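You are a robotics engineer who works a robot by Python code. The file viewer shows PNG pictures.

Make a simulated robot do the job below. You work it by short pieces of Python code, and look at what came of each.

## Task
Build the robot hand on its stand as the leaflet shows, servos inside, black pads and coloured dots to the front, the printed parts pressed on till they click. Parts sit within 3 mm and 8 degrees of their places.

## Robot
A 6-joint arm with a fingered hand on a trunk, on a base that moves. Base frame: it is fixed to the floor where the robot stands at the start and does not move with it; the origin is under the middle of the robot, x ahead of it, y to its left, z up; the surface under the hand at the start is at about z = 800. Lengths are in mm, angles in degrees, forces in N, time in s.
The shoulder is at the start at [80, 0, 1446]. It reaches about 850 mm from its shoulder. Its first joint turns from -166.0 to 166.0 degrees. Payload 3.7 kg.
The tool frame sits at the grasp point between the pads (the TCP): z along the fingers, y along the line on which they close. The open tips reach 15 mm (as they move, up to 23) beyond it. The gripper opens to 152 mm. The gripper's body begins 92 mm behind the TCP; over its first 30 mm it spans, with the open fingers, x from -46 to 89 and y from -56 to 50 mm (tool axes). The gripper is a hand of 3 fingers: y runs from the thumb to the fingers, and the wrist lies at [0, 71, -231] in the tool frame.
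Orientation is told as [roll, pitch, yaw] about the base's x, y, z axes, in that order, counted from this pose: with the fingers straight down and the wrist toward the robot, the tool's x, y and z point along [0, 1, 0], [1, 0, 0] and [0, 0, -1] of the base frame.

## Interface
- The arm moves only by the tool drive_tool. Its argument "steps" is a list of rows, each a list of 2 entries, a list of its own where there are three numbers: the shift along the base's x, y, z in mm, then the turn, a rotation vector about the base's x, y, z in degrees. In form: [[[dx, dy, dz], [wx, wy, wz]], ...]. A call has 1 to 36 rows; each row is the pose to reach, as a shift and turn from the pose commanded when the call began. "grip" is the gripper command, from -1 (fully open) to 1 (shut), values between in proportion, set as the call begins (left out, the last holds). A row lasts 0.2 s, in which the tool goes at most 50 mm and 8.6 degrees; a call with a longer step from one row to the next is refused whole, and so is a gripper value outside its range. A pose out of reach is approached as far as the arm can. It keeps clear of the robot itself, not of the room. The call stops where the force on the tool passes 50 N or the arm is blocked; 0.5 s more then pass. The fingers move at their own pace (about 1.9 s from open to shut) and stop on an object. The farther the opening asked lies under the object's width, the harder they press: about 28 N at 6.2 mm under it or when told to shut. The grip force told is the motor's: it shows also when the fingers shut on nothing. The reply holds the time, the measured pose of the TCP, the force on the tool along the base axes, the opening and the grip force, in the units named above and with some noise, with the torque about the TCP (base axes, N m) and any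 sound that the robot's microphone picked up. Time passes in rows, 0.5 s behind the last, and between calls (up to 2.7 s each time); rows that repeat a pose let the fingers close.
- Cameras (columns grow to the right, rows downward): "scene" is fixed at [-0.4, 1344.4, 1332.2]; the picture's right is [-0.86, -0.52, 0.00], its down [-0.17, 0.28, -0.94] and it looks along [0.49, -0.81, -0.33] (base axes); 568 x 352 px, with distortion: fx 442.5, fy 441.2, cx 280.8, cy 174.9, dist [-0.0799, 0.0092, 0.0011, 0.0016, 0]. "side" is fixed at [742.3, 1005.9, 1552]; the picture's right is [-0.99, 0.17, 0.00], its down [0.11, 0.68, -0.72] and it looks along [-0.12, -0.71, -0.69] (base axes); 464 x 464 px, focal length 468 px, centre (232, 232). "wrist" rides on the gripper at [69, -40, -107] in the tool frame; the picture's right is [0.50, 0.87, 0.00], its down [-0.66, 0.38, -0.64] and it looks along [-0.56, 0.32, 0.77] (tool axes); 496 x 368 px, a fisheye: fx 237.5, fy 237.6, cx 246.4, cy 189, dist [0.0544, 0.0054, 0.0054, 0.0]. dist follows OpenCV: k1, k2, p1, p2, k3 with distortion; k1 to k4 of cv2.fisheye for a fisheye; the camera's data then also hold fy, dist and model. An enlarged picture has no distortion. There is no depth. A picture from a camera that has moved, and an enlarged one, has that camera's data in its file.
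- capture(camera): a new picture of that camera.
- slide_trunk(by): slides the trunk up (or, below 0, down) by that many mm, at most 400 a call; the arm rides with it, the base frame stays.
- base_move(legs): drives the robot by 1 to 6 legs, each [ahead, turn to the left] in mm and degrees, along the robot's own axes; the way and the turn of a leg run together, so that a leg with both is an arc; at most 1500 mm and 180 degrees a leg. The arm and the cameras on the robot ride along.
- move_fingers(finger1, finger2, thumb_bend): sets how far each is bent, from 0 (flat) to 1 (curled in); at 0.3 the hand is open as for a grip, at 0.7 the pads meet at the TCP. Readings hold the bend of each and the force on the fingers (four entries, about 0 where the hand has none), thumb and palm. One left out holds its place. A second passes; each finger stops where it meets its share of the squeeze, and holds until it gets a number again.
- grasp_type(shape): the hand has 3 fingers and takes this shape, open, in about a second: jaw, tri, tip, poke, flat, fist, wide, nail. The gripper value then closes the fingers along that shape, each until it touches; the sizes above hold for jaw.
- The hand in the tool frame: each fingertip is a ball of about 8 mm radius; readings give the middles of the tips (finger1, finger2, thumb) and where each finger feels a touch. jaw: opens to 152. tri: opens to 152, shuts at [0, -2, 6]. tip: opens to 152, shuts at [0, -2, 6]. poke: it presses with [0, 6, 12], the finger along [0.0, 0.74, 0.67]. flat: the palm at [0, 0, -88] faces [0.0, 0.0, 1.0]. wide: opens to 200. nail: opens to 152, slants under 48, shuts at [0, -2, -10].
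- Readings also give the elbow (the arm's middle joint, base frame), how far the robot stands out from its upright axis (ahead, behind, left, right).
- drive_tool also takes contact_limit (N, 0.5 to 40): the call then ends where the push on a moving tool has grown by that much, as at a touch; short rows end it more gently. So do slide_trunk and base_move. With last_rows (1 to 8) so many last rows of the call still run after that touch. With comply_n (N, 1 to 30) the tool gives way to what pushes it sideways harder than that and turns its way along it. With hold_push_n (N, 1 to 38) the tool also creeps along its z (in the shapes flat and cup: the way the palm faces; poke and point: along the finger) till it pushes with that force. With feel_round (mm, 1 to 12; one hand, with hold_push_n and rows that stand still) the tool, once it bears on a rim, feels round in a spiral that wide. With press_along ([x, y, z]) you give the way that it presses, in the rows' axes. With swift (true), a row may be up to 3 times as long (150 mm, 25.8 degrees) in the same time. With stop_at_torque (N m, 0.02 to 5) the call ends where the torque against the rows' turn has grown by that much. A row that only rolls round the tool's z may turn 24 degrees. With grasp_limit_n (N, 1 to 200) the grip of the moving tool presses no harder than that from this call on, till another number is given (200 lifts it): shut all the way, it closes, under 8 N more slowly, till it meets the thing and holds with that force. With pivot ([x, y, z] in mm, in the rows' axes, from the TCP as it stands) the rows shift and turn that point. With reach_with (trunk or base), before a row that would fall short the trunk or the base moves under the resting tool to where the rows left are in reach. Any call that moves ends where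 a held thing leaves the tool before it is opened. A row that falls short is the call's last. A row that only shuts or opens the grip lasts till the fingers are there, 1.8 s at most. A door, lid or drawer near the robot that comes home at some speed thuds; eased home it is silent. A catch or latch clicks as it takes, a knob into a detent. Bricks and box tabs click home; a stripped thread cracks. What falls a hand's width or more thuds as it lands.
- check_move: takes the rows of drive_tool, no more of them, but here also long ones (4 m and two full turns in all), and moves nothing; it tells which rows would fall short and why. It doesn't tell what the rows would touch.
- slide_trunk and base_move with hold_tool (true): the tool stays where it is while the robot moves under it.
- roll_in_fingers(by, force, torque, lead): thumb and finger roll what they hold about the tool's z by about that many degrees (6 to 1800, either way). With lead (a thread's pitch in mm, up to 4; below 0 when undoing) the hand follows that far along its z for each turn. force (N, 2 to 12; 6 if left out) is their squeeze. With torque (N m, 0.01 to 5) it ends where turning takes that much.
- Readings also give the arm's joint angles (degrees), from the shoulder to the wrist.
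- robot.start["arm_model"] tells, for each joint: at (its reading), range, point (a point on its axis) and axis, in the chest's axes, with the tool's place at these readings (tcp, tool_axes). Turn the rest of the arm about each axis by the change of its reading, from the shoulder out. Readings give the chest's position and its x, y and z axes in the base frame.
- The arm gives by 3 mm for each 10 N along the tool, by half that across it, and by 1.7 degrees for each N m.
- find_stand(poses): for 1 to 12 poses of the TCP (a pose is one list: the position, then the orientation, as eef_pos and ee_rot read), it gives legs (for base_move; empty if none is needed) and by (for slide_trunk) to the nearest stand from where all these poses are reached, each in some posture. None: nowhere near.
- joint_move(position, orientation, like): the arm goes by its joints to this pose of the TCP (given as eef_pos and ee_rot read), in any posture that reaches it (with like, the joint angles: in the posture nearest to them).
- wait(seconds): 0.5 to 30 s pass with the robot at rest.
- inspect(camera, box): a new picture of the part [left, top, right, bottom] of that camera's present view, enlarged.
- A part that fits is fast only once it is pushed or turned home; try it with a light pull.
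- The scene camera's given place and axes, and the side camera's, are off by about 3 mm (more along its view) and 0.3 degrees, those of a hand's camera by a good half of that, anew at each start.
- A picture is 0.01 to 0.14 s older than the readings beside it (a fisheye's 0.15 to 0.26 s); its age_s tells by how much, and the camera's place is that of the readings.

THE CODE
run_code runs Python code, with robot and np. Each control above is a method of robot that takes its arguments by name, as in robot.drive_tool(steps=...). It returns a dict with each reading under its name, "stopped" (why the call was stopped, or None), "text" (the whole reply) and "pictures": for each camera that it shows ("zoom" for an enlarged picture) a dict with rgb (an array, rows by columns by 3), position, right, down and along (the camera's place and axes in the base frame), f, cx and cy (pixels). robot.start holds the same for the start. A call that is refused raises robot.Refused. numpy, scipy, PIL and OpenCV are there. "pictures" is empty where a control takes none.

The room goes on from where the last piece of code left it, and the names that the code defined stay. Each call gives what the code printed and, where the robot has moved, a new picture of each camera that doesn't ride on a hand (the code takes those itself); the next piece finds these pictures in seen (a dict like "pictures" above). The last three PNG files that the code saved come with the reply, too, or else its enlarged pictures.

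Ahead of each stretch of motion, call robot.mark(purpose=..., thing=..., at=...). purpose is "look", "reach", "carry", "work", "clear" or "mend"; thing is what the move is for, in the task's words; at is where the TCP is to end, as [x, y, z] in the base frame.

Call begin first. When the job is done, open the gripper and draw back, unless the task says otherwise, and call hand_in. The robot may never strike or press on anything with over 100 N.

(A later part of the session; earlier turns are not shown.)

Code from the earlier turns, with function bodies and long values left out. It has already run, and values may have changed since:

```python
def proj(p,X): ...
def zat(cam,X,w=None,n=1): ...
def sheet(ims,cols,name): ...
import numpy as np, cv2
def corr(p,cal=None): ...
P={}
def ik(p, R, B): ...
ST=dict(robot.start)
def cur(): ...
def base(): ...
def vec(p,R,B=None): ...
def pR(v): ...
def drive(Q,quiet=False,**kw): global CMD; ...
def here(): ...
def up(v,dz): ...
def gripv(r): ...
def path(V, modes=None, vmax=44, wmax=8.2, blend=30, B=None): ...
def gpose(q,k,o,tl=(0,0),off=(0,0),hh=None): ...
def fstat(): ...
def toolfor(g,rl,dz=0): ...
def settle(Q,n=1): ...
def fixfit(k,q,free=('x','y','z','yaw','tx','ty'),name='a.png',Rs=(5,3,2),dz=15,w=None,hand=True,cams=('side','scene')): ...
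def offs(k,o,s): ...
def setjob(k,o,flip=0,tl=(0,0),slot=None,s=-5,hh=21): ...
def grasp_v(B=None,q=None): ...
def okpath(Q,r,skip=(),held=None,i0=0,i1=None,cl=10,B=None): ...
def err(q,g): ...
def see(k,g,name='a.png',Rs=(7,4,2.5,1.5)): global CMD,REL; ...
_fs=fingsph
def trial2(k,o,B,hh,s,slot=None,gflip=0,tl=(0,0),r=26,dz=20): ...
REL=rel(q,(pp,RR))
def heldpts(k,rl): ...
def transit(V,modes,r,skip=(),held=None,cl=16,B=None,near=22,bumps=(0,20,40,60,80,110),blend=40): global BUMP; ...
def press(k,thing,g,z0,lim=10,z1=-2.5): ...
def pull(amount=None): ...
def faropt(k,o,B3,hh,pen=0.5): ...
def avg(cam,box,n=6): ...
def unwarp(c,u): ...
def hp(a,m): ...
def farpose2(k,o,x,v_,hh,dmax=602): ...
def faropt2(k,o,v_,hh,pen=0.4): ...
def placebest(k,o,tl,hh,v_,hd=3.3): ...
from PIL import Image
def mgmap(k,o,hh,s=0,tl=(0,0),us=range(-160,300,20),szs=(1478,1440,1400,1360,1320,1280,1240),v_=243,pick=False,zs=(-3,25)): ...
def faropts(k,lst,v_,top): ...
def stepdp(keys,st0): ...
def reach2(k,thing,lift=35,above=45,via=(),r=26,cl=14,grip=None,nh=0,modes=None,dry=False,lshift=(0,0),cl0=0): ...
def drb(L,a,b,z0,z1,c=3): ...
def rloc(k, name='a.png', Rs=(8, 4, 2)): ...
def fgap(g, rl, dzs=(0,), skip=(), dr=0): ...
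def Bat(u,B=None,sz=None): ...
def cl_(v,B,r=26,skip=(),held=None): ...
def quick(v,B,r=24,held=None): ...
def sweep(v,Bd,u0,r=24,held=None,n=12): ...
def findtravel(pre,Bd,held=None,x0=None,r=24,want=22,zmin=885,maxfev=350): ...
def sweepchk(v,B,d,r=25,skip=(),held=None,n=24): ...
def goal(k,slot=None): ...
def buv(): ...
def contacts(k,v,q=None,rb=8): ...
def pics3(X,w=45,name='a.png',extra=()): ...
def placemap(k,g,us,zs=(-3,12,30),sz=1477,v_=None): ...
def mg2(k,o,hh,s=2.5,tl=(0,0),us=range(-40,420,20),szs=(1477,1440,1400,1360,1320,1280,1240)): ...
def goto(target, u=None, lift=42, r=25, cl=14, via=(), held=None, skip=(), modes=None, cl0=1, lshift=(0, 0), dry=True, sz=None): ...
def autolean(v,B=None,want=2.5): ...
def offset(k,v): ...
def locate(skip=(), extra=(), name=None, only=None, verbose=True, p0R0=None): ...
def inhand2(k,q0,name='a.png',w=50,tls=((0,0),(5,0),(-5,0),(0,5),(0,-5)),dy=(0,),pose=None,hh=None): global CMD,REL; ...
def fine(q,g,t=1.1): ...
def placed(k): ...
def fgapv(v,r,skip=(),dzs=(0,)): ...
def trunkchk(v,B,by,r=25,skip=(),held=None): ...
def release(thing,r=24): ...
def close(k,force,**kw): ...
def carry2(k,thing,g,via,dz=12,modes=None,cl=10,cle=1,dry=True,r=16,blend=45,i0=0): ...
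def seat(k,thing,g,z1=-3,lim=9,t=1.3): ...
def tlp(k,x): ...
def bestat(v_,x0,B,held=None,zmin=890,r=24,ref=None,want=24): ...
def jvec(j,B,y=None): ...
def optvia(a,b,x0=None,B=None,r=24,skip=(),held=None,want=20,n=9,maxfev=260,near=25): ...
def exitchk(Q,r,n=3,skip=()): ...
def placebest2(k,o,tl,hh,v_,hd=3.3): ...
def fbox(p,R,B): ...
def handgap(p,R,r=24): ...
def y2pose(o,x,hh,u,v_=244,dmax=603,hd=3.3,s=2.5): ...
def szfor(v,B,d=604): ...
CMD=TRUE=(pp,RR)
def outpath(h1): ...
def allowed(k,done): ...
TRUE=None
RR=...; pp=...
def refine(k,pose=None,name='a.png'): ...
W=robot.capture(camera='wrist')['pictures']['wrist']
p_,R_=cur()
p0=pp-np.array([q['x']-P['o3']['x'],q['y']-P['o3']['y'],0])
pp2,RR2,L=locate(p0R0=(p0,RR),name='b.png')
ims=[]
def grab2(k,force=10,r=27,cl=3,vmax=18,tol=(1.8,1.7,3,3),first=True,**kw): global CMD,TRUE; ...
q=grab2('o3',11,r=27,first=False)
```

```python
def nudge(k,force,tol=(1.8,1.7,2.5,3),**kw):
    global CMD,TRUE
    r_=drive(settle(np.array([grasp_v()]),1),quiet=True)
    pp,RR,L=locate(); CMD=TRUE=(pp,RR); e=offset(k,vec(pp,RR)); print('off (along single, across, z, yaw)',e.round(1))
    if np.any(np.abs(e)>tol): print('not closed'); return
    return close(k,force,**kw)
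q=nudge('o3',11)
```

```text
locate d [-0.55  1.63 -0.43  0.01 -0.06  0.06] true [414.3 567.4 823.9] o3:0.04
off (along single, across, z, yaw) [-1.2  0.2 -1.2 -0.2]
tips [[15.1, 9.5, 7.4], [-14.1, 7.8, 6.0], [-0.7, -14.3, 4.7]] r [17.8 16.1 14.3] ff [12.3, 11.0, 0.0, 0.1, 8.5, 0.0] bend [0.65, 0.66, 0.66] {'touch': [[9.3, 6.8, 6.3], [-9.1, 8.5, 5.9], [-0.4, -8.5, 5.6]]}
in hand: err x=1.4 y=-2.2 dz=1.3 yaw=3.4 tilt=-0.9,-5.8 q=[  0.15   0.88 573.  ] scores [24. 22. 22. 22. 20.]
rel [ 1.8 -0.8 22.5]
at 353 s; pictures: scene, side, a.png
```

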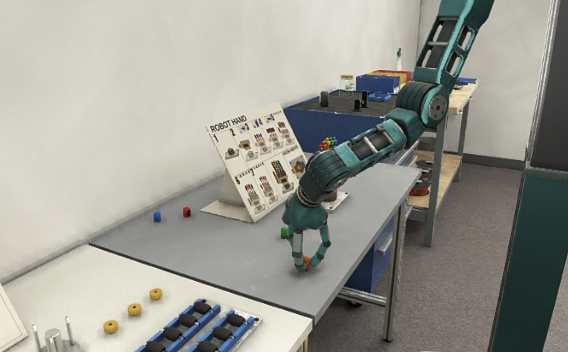

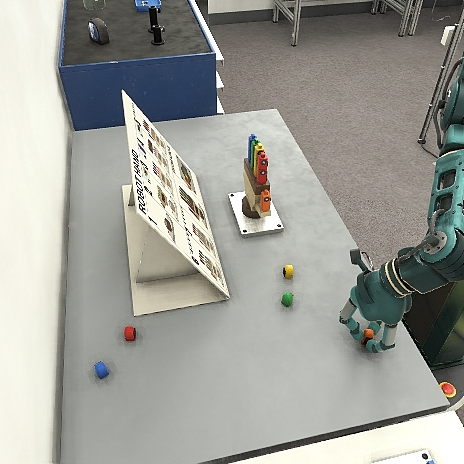

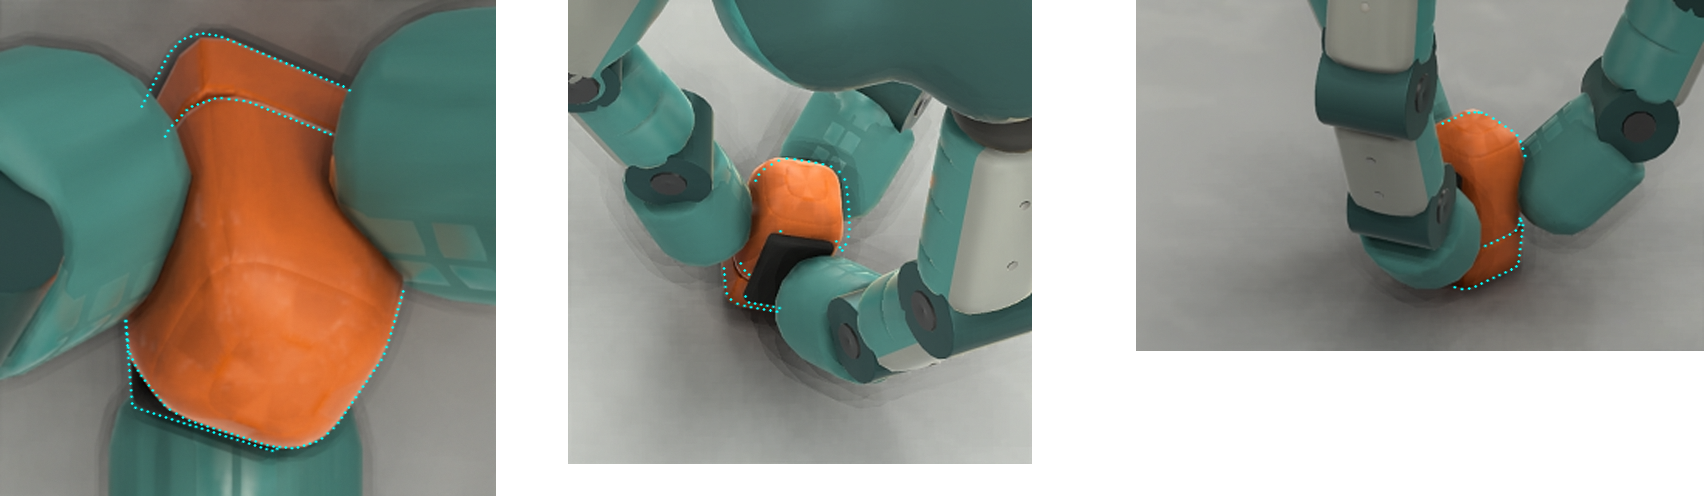

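```python
g=goal('o3'); H=heldpts('o3',REL); TRUE=None; print(fgap(g,REL,(0,5,11,20)))
tv=vec(*toolfor(g,REL,13)); print(tv,[round(ik(*pR(up(tv,z-13)),base())['mg']) for z in (-3,0,12,25,40)])
b=autolean(tv+[0,32,6,0,0,0],want=5); a=here()+[0,0,45,-3,0,0]; print(b)
for md in ('LJL','LWL'): carry2('o3','orange tip',g,[a,b],modes=md,cl=14,blend=35,i0=1,dz=13)
Image.new('RGB',(8,8)).save('e.png')
```

```text
{'bar': 7.4, 'o1': 6.4, 'r1': 8.8, 'r2': 9.0}
[540.68 254.18 959.73 -90.59  -5.55  -1.17] [11, 10, 8, 6, 4]
[540.68 286.18 965.73 -90.59  -5.55  -1.17]
bump 0 rows 35 margin 8 clear (15, 'h_o1') max lean 42
36 rows; joint margin (8.2, 33, [11.0, 13.0, 94.0, 36.0, -107.0, 94.0]) max dj 7 near: {'h_o1': (5, 33), 'r1': (9, 33), 'r2': (10, 35), 'o1': (13, 33), 'h_bar': (13, 33), 'bar': (15, 33), 'h_r1': (19, 35), 'h_r2': (19, 35)}
ok True not driven
[[414. 567. 847. 157.  -0.  -0.]
 [427. 574. 871. 144.   7.  -0.]
 [446. 580. 876. 130.  15.  -3.]
 [469. 580. 884. 115.  21.  -7.]
 [495. 576. 893. 100.  26. -13.]
 [521. 565. 903.  85.  28. -20.]
 [547. 548. 913.  68.  27. -26.]
 [570. 525. 922.  52.  25. -33.]
 [589. 497. 929.  35.  20. -38.]
 [603. 466. 935.  17.  13. -40.]
 [612. 433. 940.   0.   6. -40.]
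 [613. 400. 943. -16.  -1. -38.]
 [608. 368. 945. -32.  -6. -33.]
 [598. 340. 947. -48.  -9. -26.]
 [582. 317. 951. -63. -11. -18.]
 [563. 299. 956. -77.  -9. -10.]
 [543. 283. 964. -89.  -6.  -2.]
 [541. 254. 960. -91.  -6.  -1.]
 [541. 254. 960. -91.  -6.  -1.]]
bump 0 rows 35 margin 7 clear (18, 'h_o1') max lean 34
36 rows; joint margin (6.6, 28, [0.0, 10.0, 98.0, 34.0, -108.0, 79.0]) max dj 7 near: {'h_o1': (5, 33), 'r1': (9, 33), 'r2': (10, 35), 'o1': (13, 33), 'h_bar': (13, 33), 'bar': (15, 33), 'h_r1': (19, 35), 'h_r2': (19, 35)}
ok True not driven
[[414. 567. 848. 157.  -0.  -0.]
 [416. 531. 875. 142.  -0.  -0.]
 [416. 495. 882. 126.  -0.  -1.]
 [422. 476. 886. 110.   3.  -3.]
 [438. 473. 890.  96.   8.  -9.]
 [456. 471. 895.  82.  12. -15.]
 [473. 465. 902.  67.  15. -21.]
 [489. 456. 910.  51.  16. -26.]
 [504. 442. 918.  35.  15. -29.]
 [517. 427. 926.  18.  12. -32.]
 [529. 409. 933.   2.   9. -33.]
 [537. 390. 940. -15.   5. -31.]
 [542. 370. 945. -31.   2. -28.]
 [542. 349. 950. -46.  -2. -22.]
 [537. 329. 954. -61.  -4. -15.]
 [533. 309. 959. -75.  -5.  -7.]
 [540. 284. 964. -89.  -6.  -2.]
 [541. 254. 960. -91.  -6.  -1.]
 [541. 254. 960. -91.  -6.  -1.]]
at 353 s; pictures: scene, side, e.png
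```

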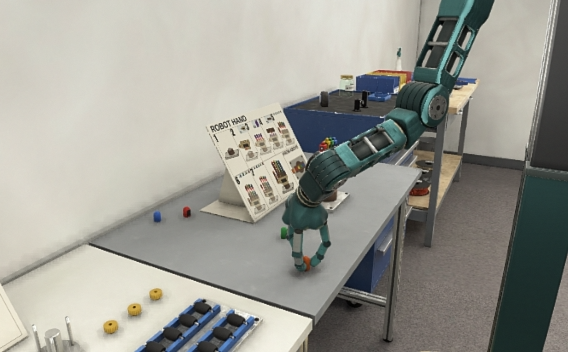

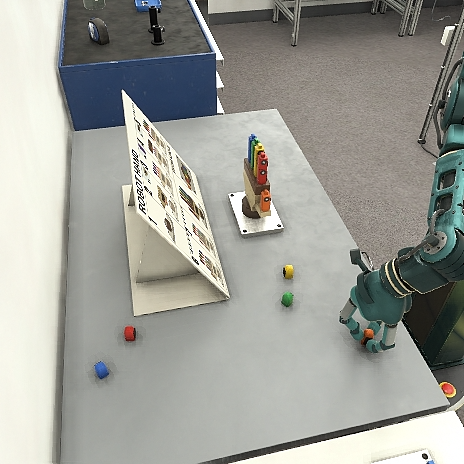

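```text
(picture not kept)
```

```python
def carry2(k,thing,g,via,dz=12,modes=None,cl=10,cle=1,dry=True,r=16,blend=45,i0=0):
    tv=vec(*toolfor(g,REL,dz)); V=[here()]+[np.array(v,float) for v in via]+[tv]; H=heldpts(k,REL)
    Q,ok=transit(V,modes or 'W'*len(via)+'L',r,(k,),H,cl,bumps=(0,),blend=blend,near=30); Q=settle(Q,1 if len(Q)==35 else 2); ok=okpath(Q,r,skip=(k,),held=H,cl=cle,i0=i0) and ok
    if dry or not ok: print('ok',ok,'not driven'); print(Q.round()[::2]); return None
    robot.mark(purpose='carry',thing=thing,at=toolfor(g,REL)[0].round().tolist())
    r_=drive(Q); fstat()
    return None if r_['stopped'] else see(k,g,Rs=(12,7,4,2,1.5))
q=carry2('o3','orange tip',g,[a,b],modes='LWL',cl=14,blend=35,i0=1,dz=13,dry=False)
```

```text
bump 0 rows 35 margin 7 clear (18, 'h_o1') max lean 34
35 rows; joint margin (6.6, 28, [0.0, 10.0, 98.0, 34.0, -108.0, 79.0]) max dj 7 near: {'h_o1': (5, 33), 'r1': (9, 33), 'r2': (10, 34), 'o1': (13, 33), 'h_bar': (13, 33), 'bar': (15, 33), 'h_r1': (19, 34), 'h_r2': (19, 34)}
t=360.9 pos=[542.1, 252.0, 961.8] rot=[1.5, -6.0, -90.7] F=[-1.0, -0.1, -0.1] T=[-0.01, 0.03, -0.01] w=14.2 gf=10.5 stop=None {'touch': [[10.0, 7.1, 7.1], [-9.5, 7.2, 6.0], [1.6, -7.9, 6.2]], "joints allow a turn about the tool's z of": [80.0, -10.0]}
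tips [[15.1, 9.5, 7.4], [-14.1, 7.8, 6.0], [0.1, -13.3, 6.0]] r [17.8 16.1 13.3] ff [14.0, 12.0, 0.1, 0.1, 6.0, 0.1] bend [0.65, 0.66, 0.66] {'touch': [[10.0, 7.1, 7.1], [-9.5, 7.2, 6.0], [1.6, -7.9, 6.2]]}
locate d [-1.07  0.59 -1.63  0.09  0.01 -0.08] true [541.  252.6 960.2] r2:0.05 y2:0.18 r1:0.08 o1:0.13 palm:0.09 y3:0.11
err x=-0.1 y=-3.1 dz=12.6 yaw=11.1 tilt=-2.0,-2.5 q=[  0.22   0.87 446.  ] | slip [-0.5  1.2  1. ] | arm off [ 0.3 -1.6  0.4]
at 361 s; pictures: scene, side, a.png
```

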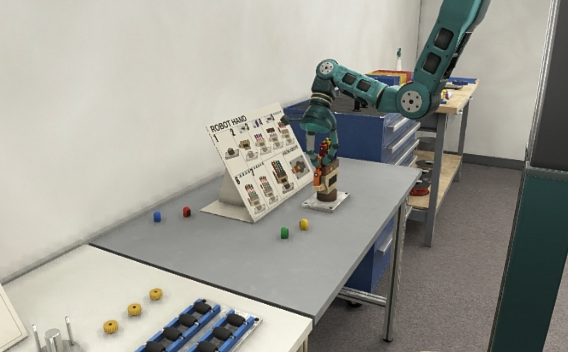

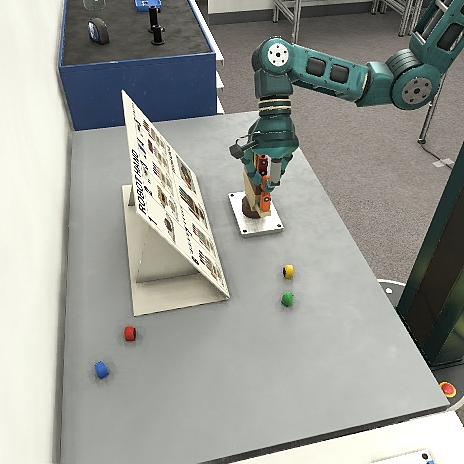

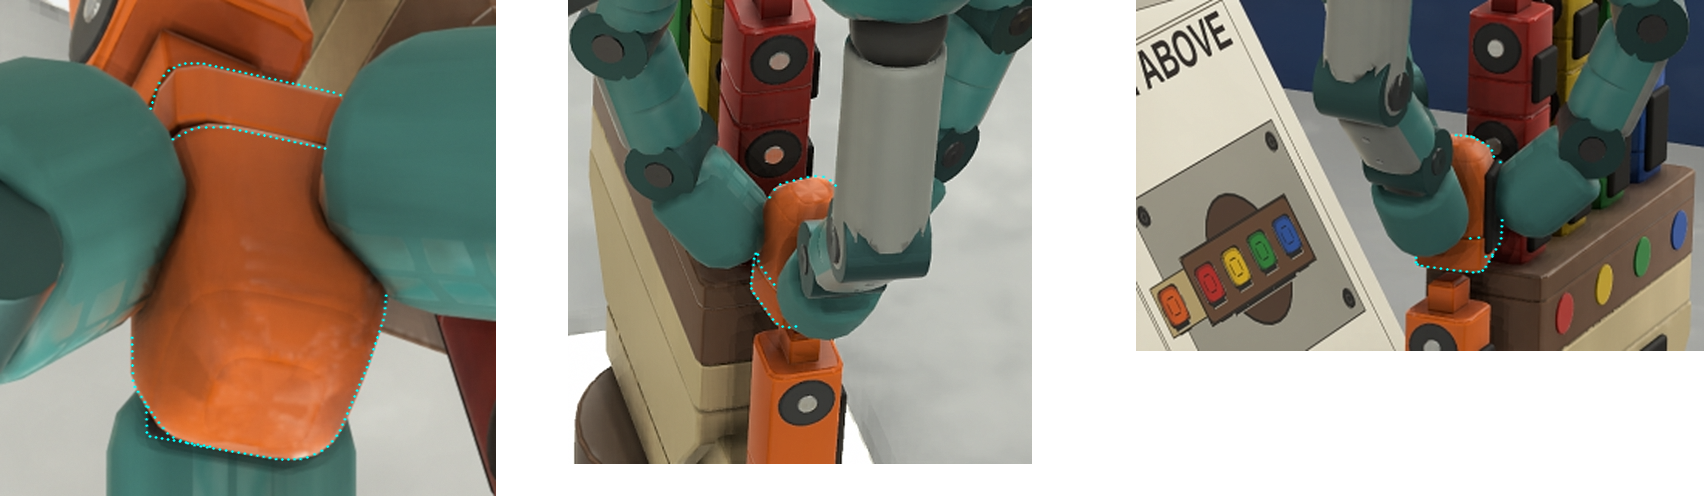

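```python
print(vec(*toolfor(g,REL,0)),fgap(g,REL,(0,)),fgap(g,REL,(5,11)),fgap(g,REL,(0,5,11,20),dr=7))
tv=vec(*toolfor(g,REL,0)); print([round(ik(*pR(up(tv,z)),base())['mg']) for z in (-3,0,12,25,40)])
q=see('o3',g,Rs=(4,2,1.5))
```

```text
[ 542.53  254.94  947.75 -101.66   -3.61    1.86] {'bar': 5.9, 'o1': 6.2, 'y1': 24.1, 'r1': 5.6, 'y2': 24.4, 'r2': 8.8} {'bar': 10.3, 'o1': 9.7, 'y1': 24.1, 'r1': 5.6, 'y2': 24.1, 'r2': 5.9} {'bar': 4.9, 'o1': 11.6, 'y1': 23.6, 'r1': 5.3, 'y2': 23.6, 'r2': 6.1}
[15, 15, 13, 11, 8]
locate d [-1.04  0.63 -1.59  0.08  0.02 -0.08] true [541.1 252.6 960.2] r2:0.06 y2:0.20 r1:0.08 o1:0.13 palm:0.10 y3:0.11
err x=-0.1 y=-3.0 dz=12.6 yaw=11.0 tilt=-1.9,-2.7 q=[  0.21   0.88 461.  ] | slip [-0.  0.  0.] | arm off [0. 0. 0.]
at 361 s; pictures: a.png
```

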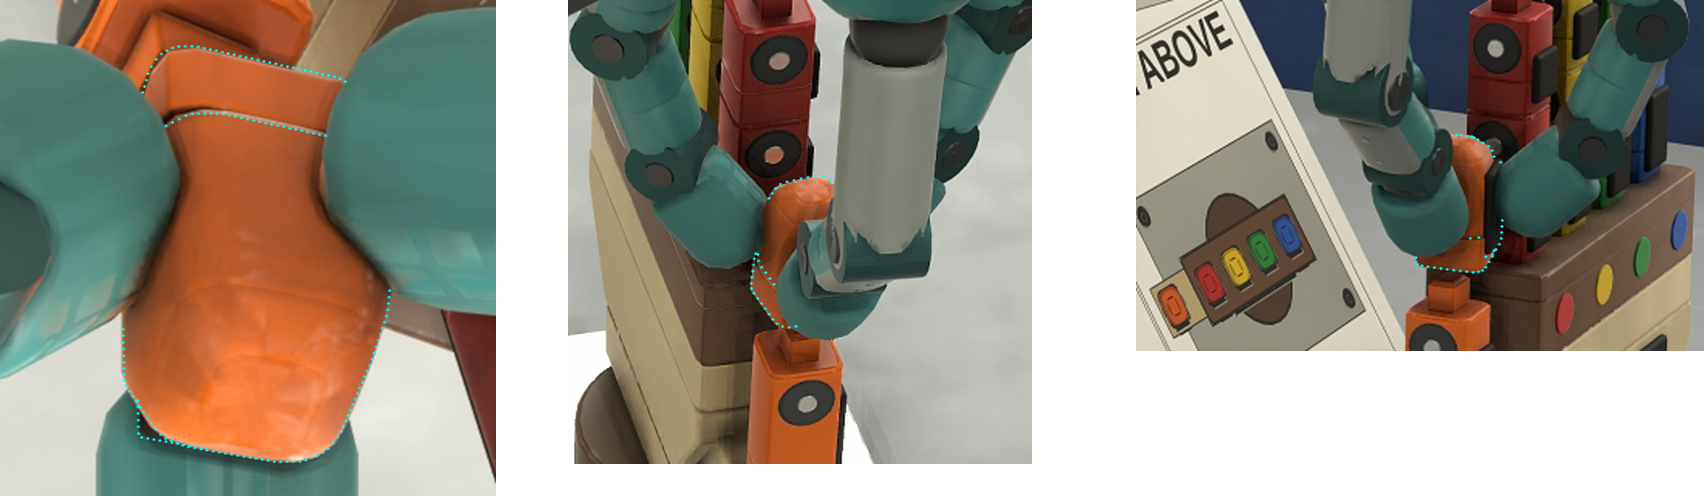

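```python
q=seat('o3','orange tip',g)
```

```text
locate d [-1.18  2.05 -0.69 -0.07 -0.01  0.02] true [542.4 254.3 957.5] r2:0.07 r1:0.12 o1:0.06 palm:0.14 stand:0.17
err x=-0.2 y=-1.0 dz=9.9 yaw=0.1 tilt=-0.7,0.5 q=[  0.16   0.89 420.  ] | slip [ 0.1  0.4 -0.2] | arm off [-0.2 -0.8 -0.8]
TEXT: time: 365.2 | eef_pos: [544.9, 254.2, 951.5] | ee_rot: [-1.2, -3.5, -101.3] | force: [-1.2, -1.1, -1.7] | ft_torque: [-0.03, 0.01, -0.01] | gripper_width: 14.4 | gripper_force: 10.9 | shape: jaw | bend: [0.65, 0.66, 0.66] | finger forces: [13.2, 12.1, 0.1, 0.1, 5.0, 0.1] | fingertips: [[14.6, 9.4, 6.1], [-14.1, 7.8, 6.0], [0.1, -13.3, 6.0]] | touch: [[10.0, 7.9, 5.9], [-9.5, 7.0, 5.8], [0.9, -8.1, 6.0]] | joint angles: [11.5, 13.7, 0.0, 90.
press: [544.9, 254.2, 951.5] F [-1.2, -1.1, -1.7] heard None stop stopped in row 8: th seat tcp [542.4 255.  947.6]
tips [[14.6, 9.4, 6.1], [-14.1, 7.8, 6.0], [0.1, -13.3, 6.0]] r [17.3 16.1 13.3] ff [13.2, 12.1, 0.1, 0.1, 5.0, 0.1] bend [0.65, 0.66, 0.66] {'touch': [[10.0, 7.9, 5.9], [-9.5, 7.0, 5.8], [0.9, -8.1, 6.0]]}
locate d [-2.09  1.03 -2.4   0.   -0.03 -0.06] true [542.8 255.2 949.1] r2:0.06 r1:0.11 o1:0.06 palm:0.16 stand:0.15 y3:0.14
err x=0.1 y=0.8 dz=1.8 yaw=-0.3 tilt=1.1,0.3 q=[  0.14   0.88 413.  ] | slip [-0.3 -0.7 -0.3] | arm off
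at 365 s; pictures: scene, side, a.png
```

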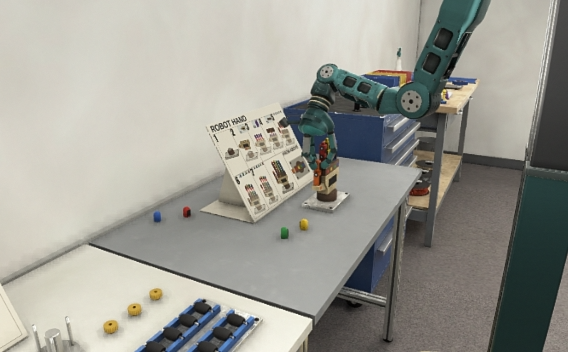

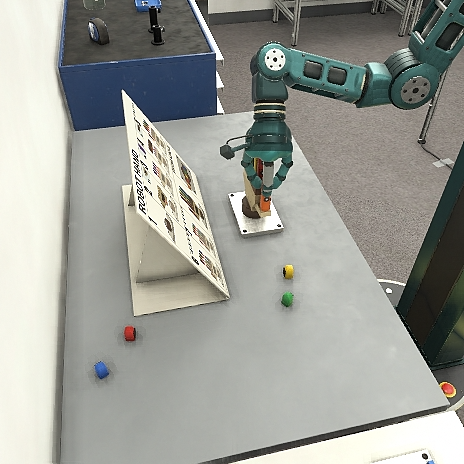

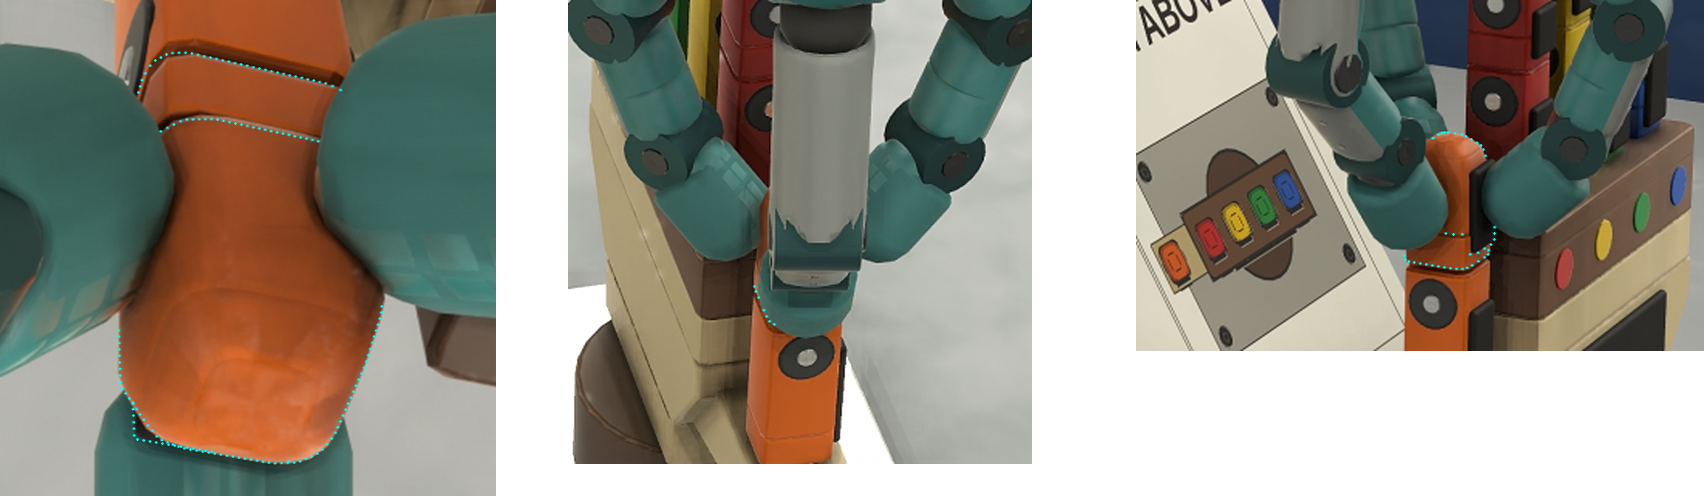

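```python
print(ST['stopped'])
r=press('o3','orange tip',g,1.5,lim=15,z1=-4.5); print(r['stopped']); q=see('o3',g)
if r.get('heard'): pull()
```

```text
stopped in row 8: the force on the tool changed by as much as was asked; the commanded pose now lies on the row's line, as far along as the tool got
press: [543.4, 255.6, 947.0] F [-0.6, 1.0, 7.0] heard snap stop  seat tcp [542.6 254.9 947.3]
tips [[14.9, 8.4, 6.0], [-14.1, 7.8, 6.0], [0.1, -13.3, 6.0]] r [17.1 16.1 13.3] ff [14.4, 13.6, 0.0, 0.0, 6.7, 0.1] bend [0.66, 0.66, 0.66] {'touch': [[9.9, 6.9, 5.7], [-8.7, 7.6, 6.4], [1.0, -7.9, 6.6]]}
None
locate d [-1.23 -0.59  1.27  0.05  0.01 -0.19] true [542.2 255.  948.3] r2:0.05 r1:0.06 o1:0.08 palm:0.17 stand:0.15 y3:0.12
err x=0.1 y=0.7 dz=1.4 yaw=-0.1 tilt=1.3,-1.1 q=[  0.14   0.89 406.  ] | slip [ 0.2 -0.4 -0.4] | arm off [-0.4  0.2  5.5]
pull: cmd +5.2 moved 1.8 F [-1.2, 1.6, -3.0] mean [-1.4, 1.51, -1.61] heard None
at 368 s; pictures: scene, side, a.png
```

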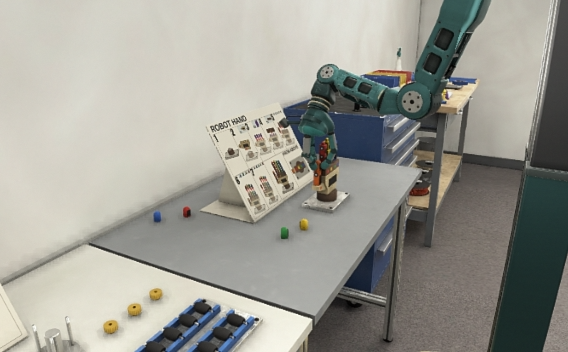

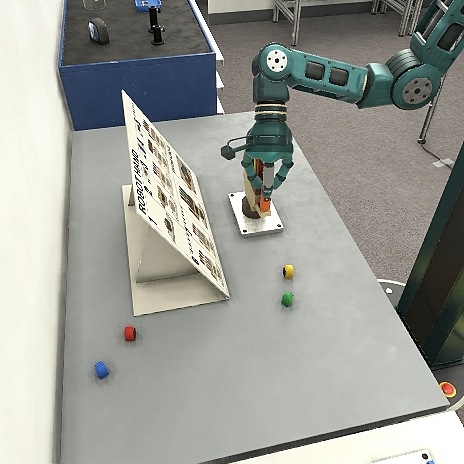

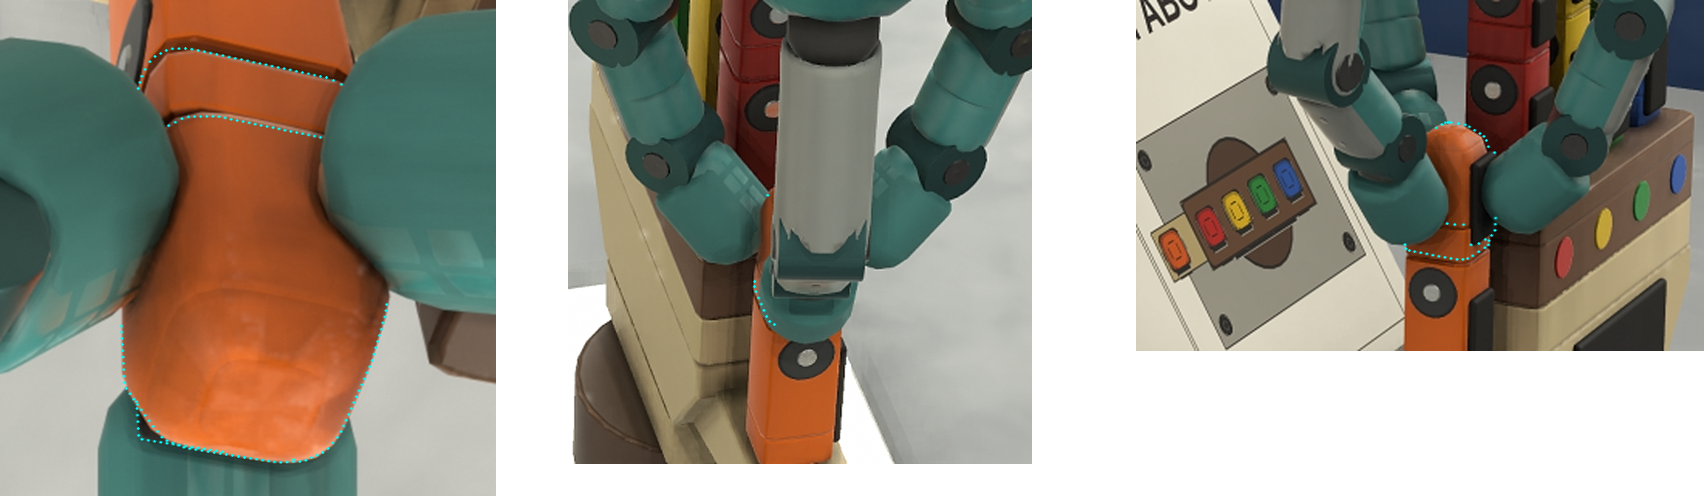

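```python
placed('o3'); B=base(); print(buv())
setjob('y3',-60,0,(0,0),None,s=4.3,hh=16.5); gv=grasp_v(); print(gv,fgapv(gv,27,('y3',)),trial2('y3',-60,B,16.5,4.3))
p,R=gpose(goal('y3'),'y3',-60,(0,0),offs('y3',-60,4.3),16.5); print('place',[(r,fgapv(vec(p,R),r,('y3',),(0,6,12,20))) for r in (15,18,24)],[round(ik(p+[0,0,z],R,B)['mg']) for z in (-3,12,25)])
Q,d,ok=goto(up(gv,48),None,lift=28,lshift=(0,8),r=28,via=[[535,330,965,-80,-2,-2]],modes='LWW',cl=12); print(Q.round()); Q=np.vstack([here()+[0,2,12,0,0,0],Q]); exitchk(Q,28,6)
Image.new('RGB',(8,8)).save('e.png')
```

```text
u 98.8 v 244.9 hd 3.2 sz 1477.3
[520.44 381.88 822.61 -59.73   0.    -0.  ] {} y3 o=-60 pick yaw -60 mg 17 near 32 g3 | place yaw 123 mg 17 col 137
place [(15, {'r2': 5.7, 'y2': 4.5, 'g2': 6.8}), (18, {'r2': 5.2, 'y2': 6.8, 'g2': 6.3}), (24, {'r2': 5.9, 'y2': 11.8, 'g2': 6.8})] [21, 18, 16]
bump 20 rows 8 margin 6 clear (21, 'o3') max lean 4
7 rows; joint margin (6.3, 0, [6.0, 14.0, 100.0, 39.0, -109.0, 104.0]) max dj 10 near: {'o3': (29, 0)}
ok True drive 0 end [520. 382. 871. -60.   0.   0.]
[[ 542.  263.  976. -101.   -4.    1.]
 [ 540.  291.  994.  -93.   -3.   -0.]
 [ 539.  315.  981.  -85.   -2.   -2.]
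 [ 533.  338.  959.  -77.   -2.   -2.]
 [ 527.  359.  933.  -69.   -1.   -1.]
 [ 523.  373.  899.  -64.   -0.   -0.]
 [ 521.  379.  879.  -61.   -0.   -0.]
 [ 520.  382.  871.  -60.    0.   -0.]]
exit gaps {'o1': 19.3, 'r1': 5.7, 'r2': 7.9, 'o3': 7.2, 'bar': 12.3}
at 368 s; pictures: scene, side, e.png
```

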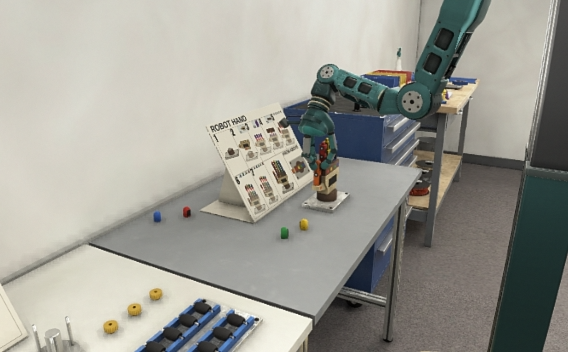

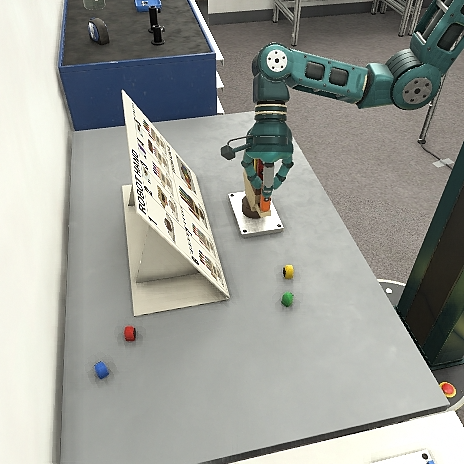

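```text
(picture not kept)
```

```python
if release('orange tip',28):
    robot.mark(purpose='reach',thing='yellow tip',at=gv[:3].round().tolist())
    r=drive(settle(Q,2))
    if not r['stopped']:
        q=fixfit('o3',P['o3'],name='b.png',w=50,dz=12); print(err(q,goal('o3')))
        pp,RR,L=locate(); q=refine('y3',(pp,RR))
```

```text
tips [[24.0, 14.3, 5.5], [-26.1, 14.7, 5.9], [-0.5, -27.9, 5.3]] r [27.9 30.  27.9] ff [0.0, 0.1, 0.0, 0.0, 0.0, 0.0] bend [0.6, 0.59, 0.6] {}
t=371.5 pos=[521.5, 382.2, 868.4] rot=[-0.3, -0.1, -59.5] F=[-0.1, 0.3, 0.1] T=[0.02, -0.01, 0.02] w=39.8 gf=0.0 stop=None {'mean force': [0.08, -0.01, -0.42], "joints allow a turn about the tool's z of": [90.0, -250.0]}
err x=-0.1 y=-0.2 dz=0.5 yaw=2.1 tilt=-0.5,0.8 q=[  0.22   0.93 128.  ]
locate d [-1.32  0.36 -1.32 -0.35  0.24  0.02] true [520.2 382.6 867.1] g3:0.12 y3:0.07 o1:0.04 stand:0.11
36 err x=0.2 y=0.4 dz=0.8 yaw=-0.6 tilt=0.0,0.0 q=[  0.09   0.98 361.  ]
36 err x=0.2 y=0.4 dz=0.8 yaw=-0.6 tilt=0.0,0.0 q=[  0.1    0.98 361.  ]
36 err x=0.2 y=0.4 dz=0.8 yaw=-0.6 tilt=0.0,0.0 q=[  0.1    0.98 361.  ]
at 372 s; pictures: scene, side, b.png, a.png
```

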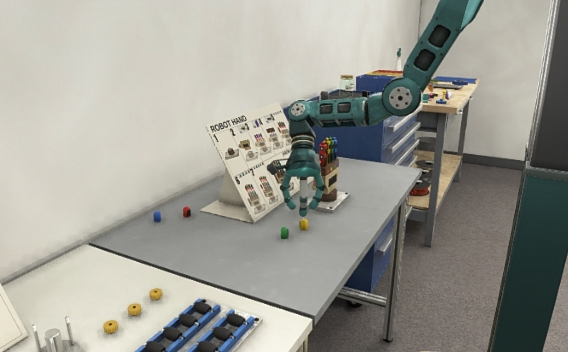

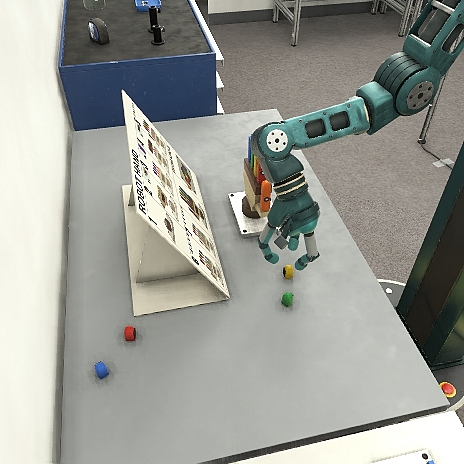

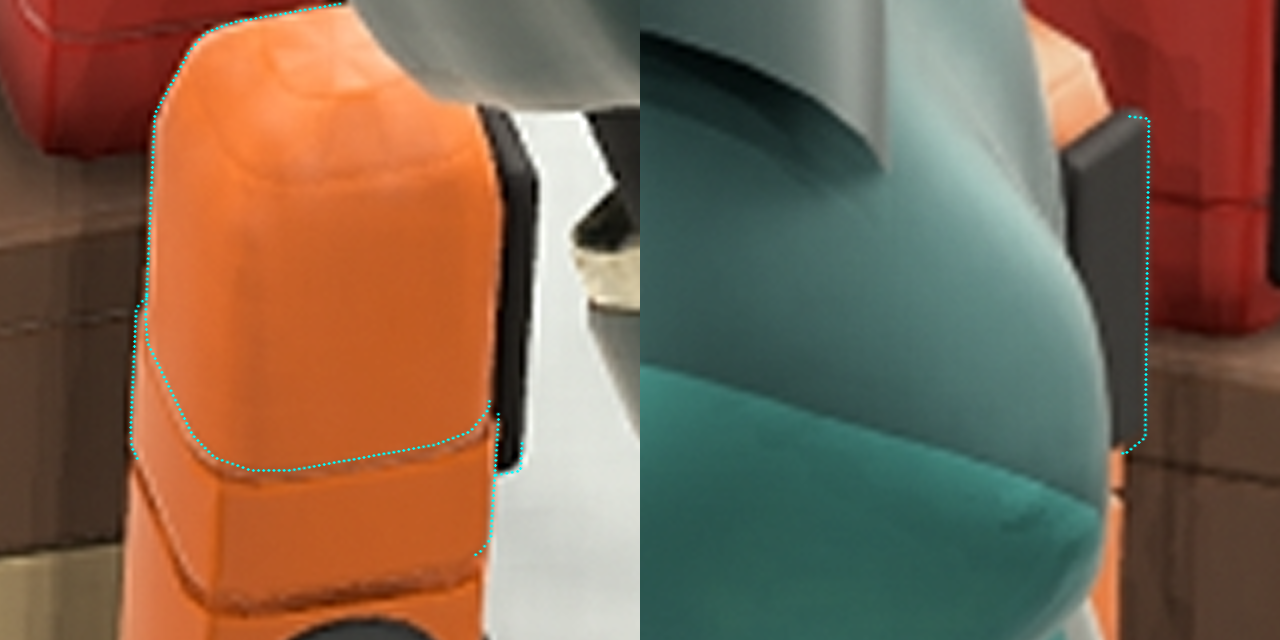

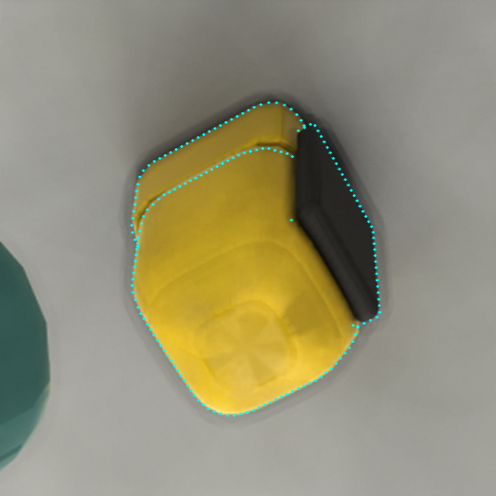

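```python
P['y3']['yaw']-=0.5
q=grab2('y3',9,r=27,tol=(1.5,1.6,2.3,3))
```

```text
locate d [-1.32  0.38 -1.33 -0.37  0.25  0.02] true [520.2 382.6 867.1] g3:0.11 y3:0.07 o1:0.04 stand:0.11
7 rows; joint margin (19.2, 0, [-7.0, 19.0, 61.0, 37.0, -96.0, 69.0]) max dj 5 near: {}
locate d [-0.03  1.36 -1.47 -0.08  0.14  0.01] true [520.7 381.1 822.5] g3:0.06 y3:0.06 stand:0.30
off (along single, across, z, yaw) [ 0.2 -0.8 -0.1  0.1]
tips [[8.8, 6.5, 4.7], [-16.3, 9.1, 5.5], [-0.1, -15.5, 4.9]] r [10.9 18.7 15.5] ff [5.3, 6.0, 0.0, 0.0, 6.0, 0.1] bend [0.68, 0.65, 0.66] {'touch': [[5.4, 3.4, 5.4], [-12.9, 4.3, 6.0], [-3.5, -10.0, 6.4]]}
in hand: err x=0.4 y=-2.3 dz=0.3 yaw=-0.8 tilt=0.6,-1.2 q=[  0.17   0.94 360.  ] scores [36. 34. 34. 32. 32.]
rel [-4.3 -0.8 22.1]
at 375 s; pictures: scene, side, b.png, a.png
```

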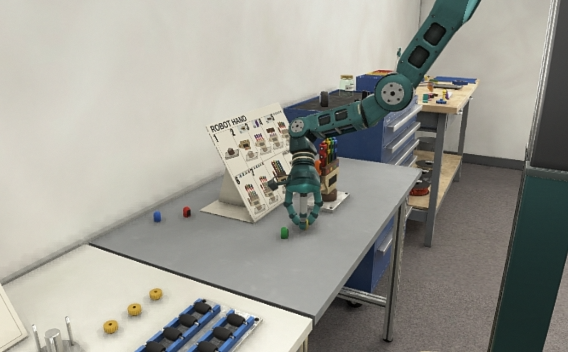

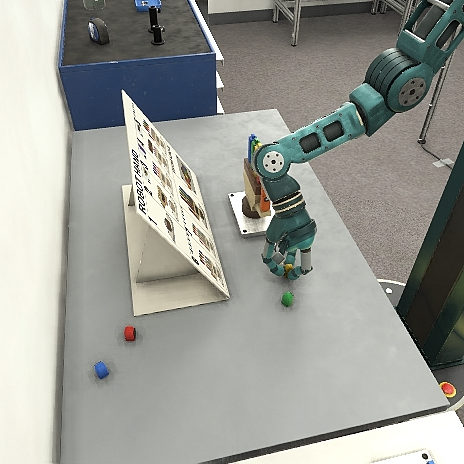

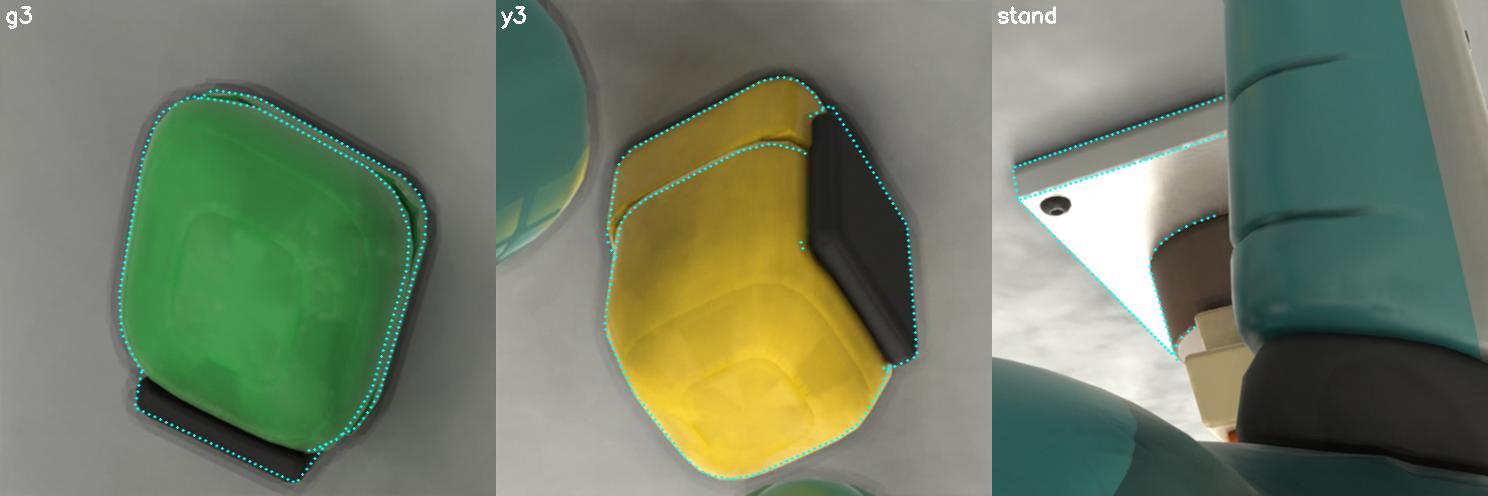

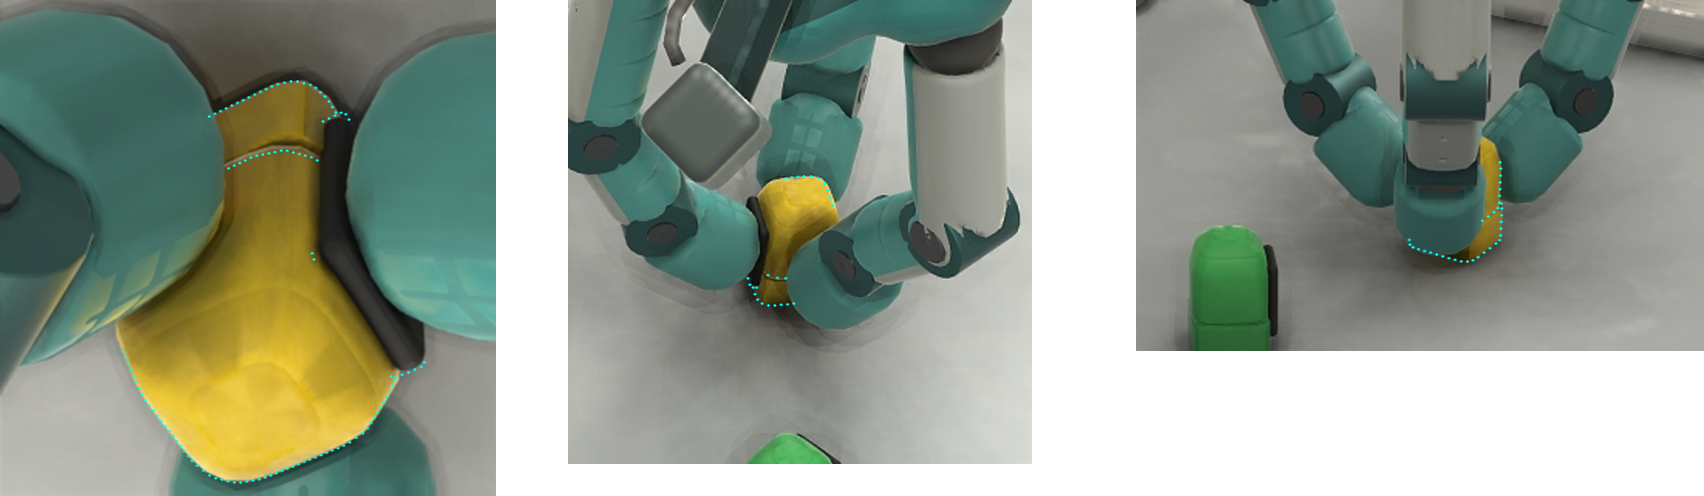

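```python
g=goal('y3'); H=heldpts('y3',REL); TRUE=None; print(fgap(g,REL,(0,5,11,20)))
tv=vec(*toolfor(g,REL,13)); print(tv,[round(ik(*pR(up(tv,z-13)),base())['mg']) for z in (-3,0,12,25,40)])
b=tv+[0,8,22,0,0,0]; a=here()+[0,0,45,0,0,0]
for md in ('LJL','LWL'): carry2('y3','yellow tip',g,[a,b],modes=md,cl=14,blend=35,i0=1,dz=13)
v1=optvia(a,b,r=17,skip=('y3',),held=H,near=20,n=10)
carry2('y3','yellow tip',g,[a,v1,b],modes='LJJL',cl=14,blend=35,i0=1,dz=13)
Image.new('RGB',(8,8)).save('e.png')
```

```text
{'y2': 6.1, 'g2': 6.6, 'r2': 5.7}
[ 541.85  187.35 1034.4   124.02    0.69   -1.26] [22, 22, 20, 17, 14]
bump 0 rows 29 margin 15 clear (17, 'h_r2') max lean 47
30 rows; joint margin (14.9, 24, [3.0, 13.0, 114.0, -28.0, -100.0, -127.0]) max dj 9 near: {'h_y2': (5, 27), 'h_r2': (13, 27), 'h_g2': (13, 27), 'y2': (14, 29), 'g2': (18, 27), 'r2': (19, 29)}
ok True not driven
[[ 521.  381.  846.  -60.   -0.    0.]
 [ 553.  374.  876.  -50.    1.  -10.]
 [ 585.  368.  890.  -38.    3.  -20.]
 [ 612.  365.  909.  -25.    7.  -29.]
 [ 631.  364.  930.  -10.   12.  -35.]
 [ 644.  363.  951.    6.   18.  -39.]
 [ 649.  361.  970.   22.   24.  -40.]
 [ 647.  356.  986.   39.   29.  -38.]
 [ 639.  347.  999.   56.   31.  -33.]
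 [ 627.  332. 1009.   73.   31.  -27.]
 [ 611.  310. 1017.   88.   28.  -21.]
 [ 592.  279. 1025.  101.   21.  -14.]
 [ 570.  242. 1037.  113.   12.   -8.]
 [ 547.  203. 1051.  122.    3.   -2.]
 [ 542.  187. 1034.  124.    1.   -1.]
 [ 542.  187. 1034.  124.    1.   -1.]]
bump 0 rows 28 margin 7 clear (-17, 'r2') max lean 36
29 rows; joint margin (6.9, 19, [1.0, 11.0, 108.0, -42.0, -108.0, -95.0]) max dj 10 near: {'r2': (-14, 12), 'y2': (-13, 14), 'r1': (-10, 12), 'o3': (-9, 10), 'h_y2': (-5, 20), 'y1': (0, 13), 'h_r2': (0, 20), 'g2': (2, 15), 'o1': (8, 10), 'h_y1': (10, 18), 'h_g2': (11, 20), 'h_r1': (14, 18), 'bar': (19, 11), 'g1': (21, 14), 'b2': (23, 15), 'h_g1': (25, 19)}
ok False not driven
[[ 521.  381.  846.  -60.   -0.    0.]
 [ 517.  368.  880.  -46.    1.   -4.]
 [ 541.  356.  889.  -33.    2.  -13.]
 [ 568.  341.  902.  -20.    3.  -22.]
 [ 591.  322.  920.   -5.    4.  -29.]
 [ 606.  298.  940.   10.    4.  -34.]
 [ 613.  272.  961.   26.    4.  -36.]
 [ 610.  247.  980.   42.    3.  -34.]
 [ 596.  226.  995.   57.    2.  -29.]
 [ 575.  210. 1007.   71.    1.  -21.]
 [ 551.  199. 1018.   84.    1.  -12.]
 [ 531.  193. 1030.   98.    1.   -4.]
 [ 534.  193. 1046.  114.    1.   -1.]
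 [ 542.  190. 1043.  124.    1.   -1.]
 [ 542.  187. 1034.  124.    1.   -1.]]
via [  -8.   16.   89.  -12. -109.  -31.] (np.float64(24.04327883586238), np.float64(352.6903777450487), 6.0, (20, 'h_r2'))
bump 0 rows 27 margin 6 clear (15, 'h_r2') max lean 34
28 rows; joint margin (6.3, 12, [-8.0, 16.0, 88.0, -11.0, -109.0, -28.0]) max dj 10 near: {'h_y2': (5, 25), 'h_r2': (13, 25), 'h_g2': (13, 25), 'y2': (14, 27), 'g2': (18, 25), 'r2': (19, 27), 'o3': (20, 13), 'o1': (29, 3)}
ok True not driven
[[ 521.  381.  847.  -60.   -0.    0.]
 [ 548.  371.  874.  -48.   -1.   -9.]
 [ 574.  363.  886.  -34.   -0.  -18.]
 [ 595.  358.  901.  -19.    2.  -25.]
 [ 610.  355.  918.   -3.    6.  -30.]
 [ 618.  352.  935.   13.   10.  -32.]
 [ 618.  347.  951.   30.   13.  -31.]
 [ 614.  340.  969.   47.   16.  -28.]
 [ 610.  329.  987.   64.   20.  -24.]
 [ 600.  310. 1003.   81.   21.  -19.]
 [ 584.  282. 1018.   96.   18.  -13.]
 [ 565.  245. 1034.  110.   11.   -7.]
 [ 546.  203. 1051.  122.    3.   -2.]
 [ 542.  187. 1034.  124.    1.   -1.]
 [ 542.  187. 1034.  124.    1.   -1.]]
at 375 s; pictures: scene, side, e.png
```

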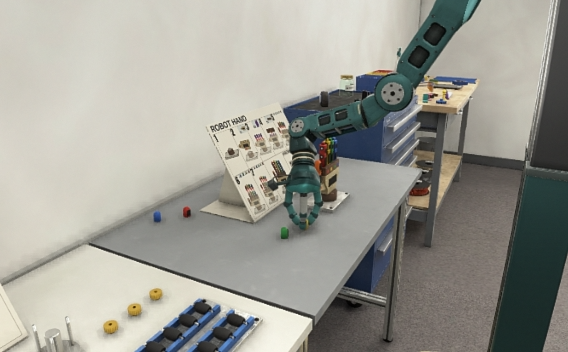

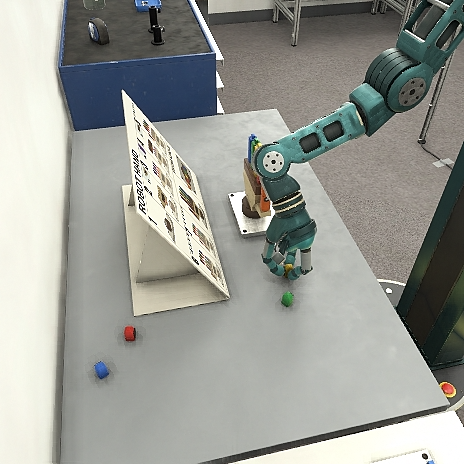

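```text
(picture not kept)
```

```python
b=tv+[0,8,28,0,0,0]
q=carry2('y3','yellow tip',g,[a,v1,b],modes='LJJL',cl=15,blend=35,i0=1,dz=13,dry=False)
if q: print(fgap(g,REL,(0,5,11)))
```

```text
bump 0 rows 28 margin 6 clear (20, 'h_r2') max lean 33
29 rows; joint margin (6.2, 13, [-8.0, 16.0, 89.0, -12.0, -109.0, -33.0]) max dj 10 near: {'h_y2': (5, 26), 'h_r2': (13, 26), 'h_g2': (13, 26), 'y2': (14, 28), 'g2': (18, 26), 'r2': (19, 28), 'o3': (21, 13)}
t=381.3 pos=[542.3, 186.1, 1033.2] rot=[-1.0, 0.1, 123.7] F=[-0.5, 0.0, -0.3] T=[0.0, 0.0, 0.02] w=15.2 gf=6.0 stop=None {'mean force': [0.13, 0.06, -0.25], 'touch': [[5.1, 2.4, 6.3], [-12.4, 4.2, 5.5], [-2.7, -10.3, 6.4]], "joints allow a turn about the tool's z of": [30.0, -30.0]}
tips [[11.4, 6.0, 6.0], [-16.3, 9.1, 5.5], [-0.1, -15.5, 4.9]] r [12.9 18.7 15.5] ff [3.6, 6.9, 0.0, 0.0, 6.4, 0.0] bend [0.68, 0.65, 0.66] {'touch': [[5.1, 2.4, 6.3], [-12.4, 4.2, 5.5], [-2.7, -10.3, 6.4]]}
locate d [ 0.68  1.47 -0.71  0.26  0.07  0.38] true [ 543.   187.6 1032.5] b2:0.08 g2:0.05 y2:0.08 r2:0.04 b1:0.04 g1:0.04
err x=0.7 y=-0.1 dz=12.1 yaw=1.1 tilt=1.8,0.2 q=[  0.13   0.88 407.  ] | slip [ 0.4 -0.2 -1.1] | arm off [ 1.1  0.2 -1.9]
{'y2': 5.7, 'g2': 6.3, 'r2': 4.1}
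at 381 s; pictures: scene, side, a.png
```

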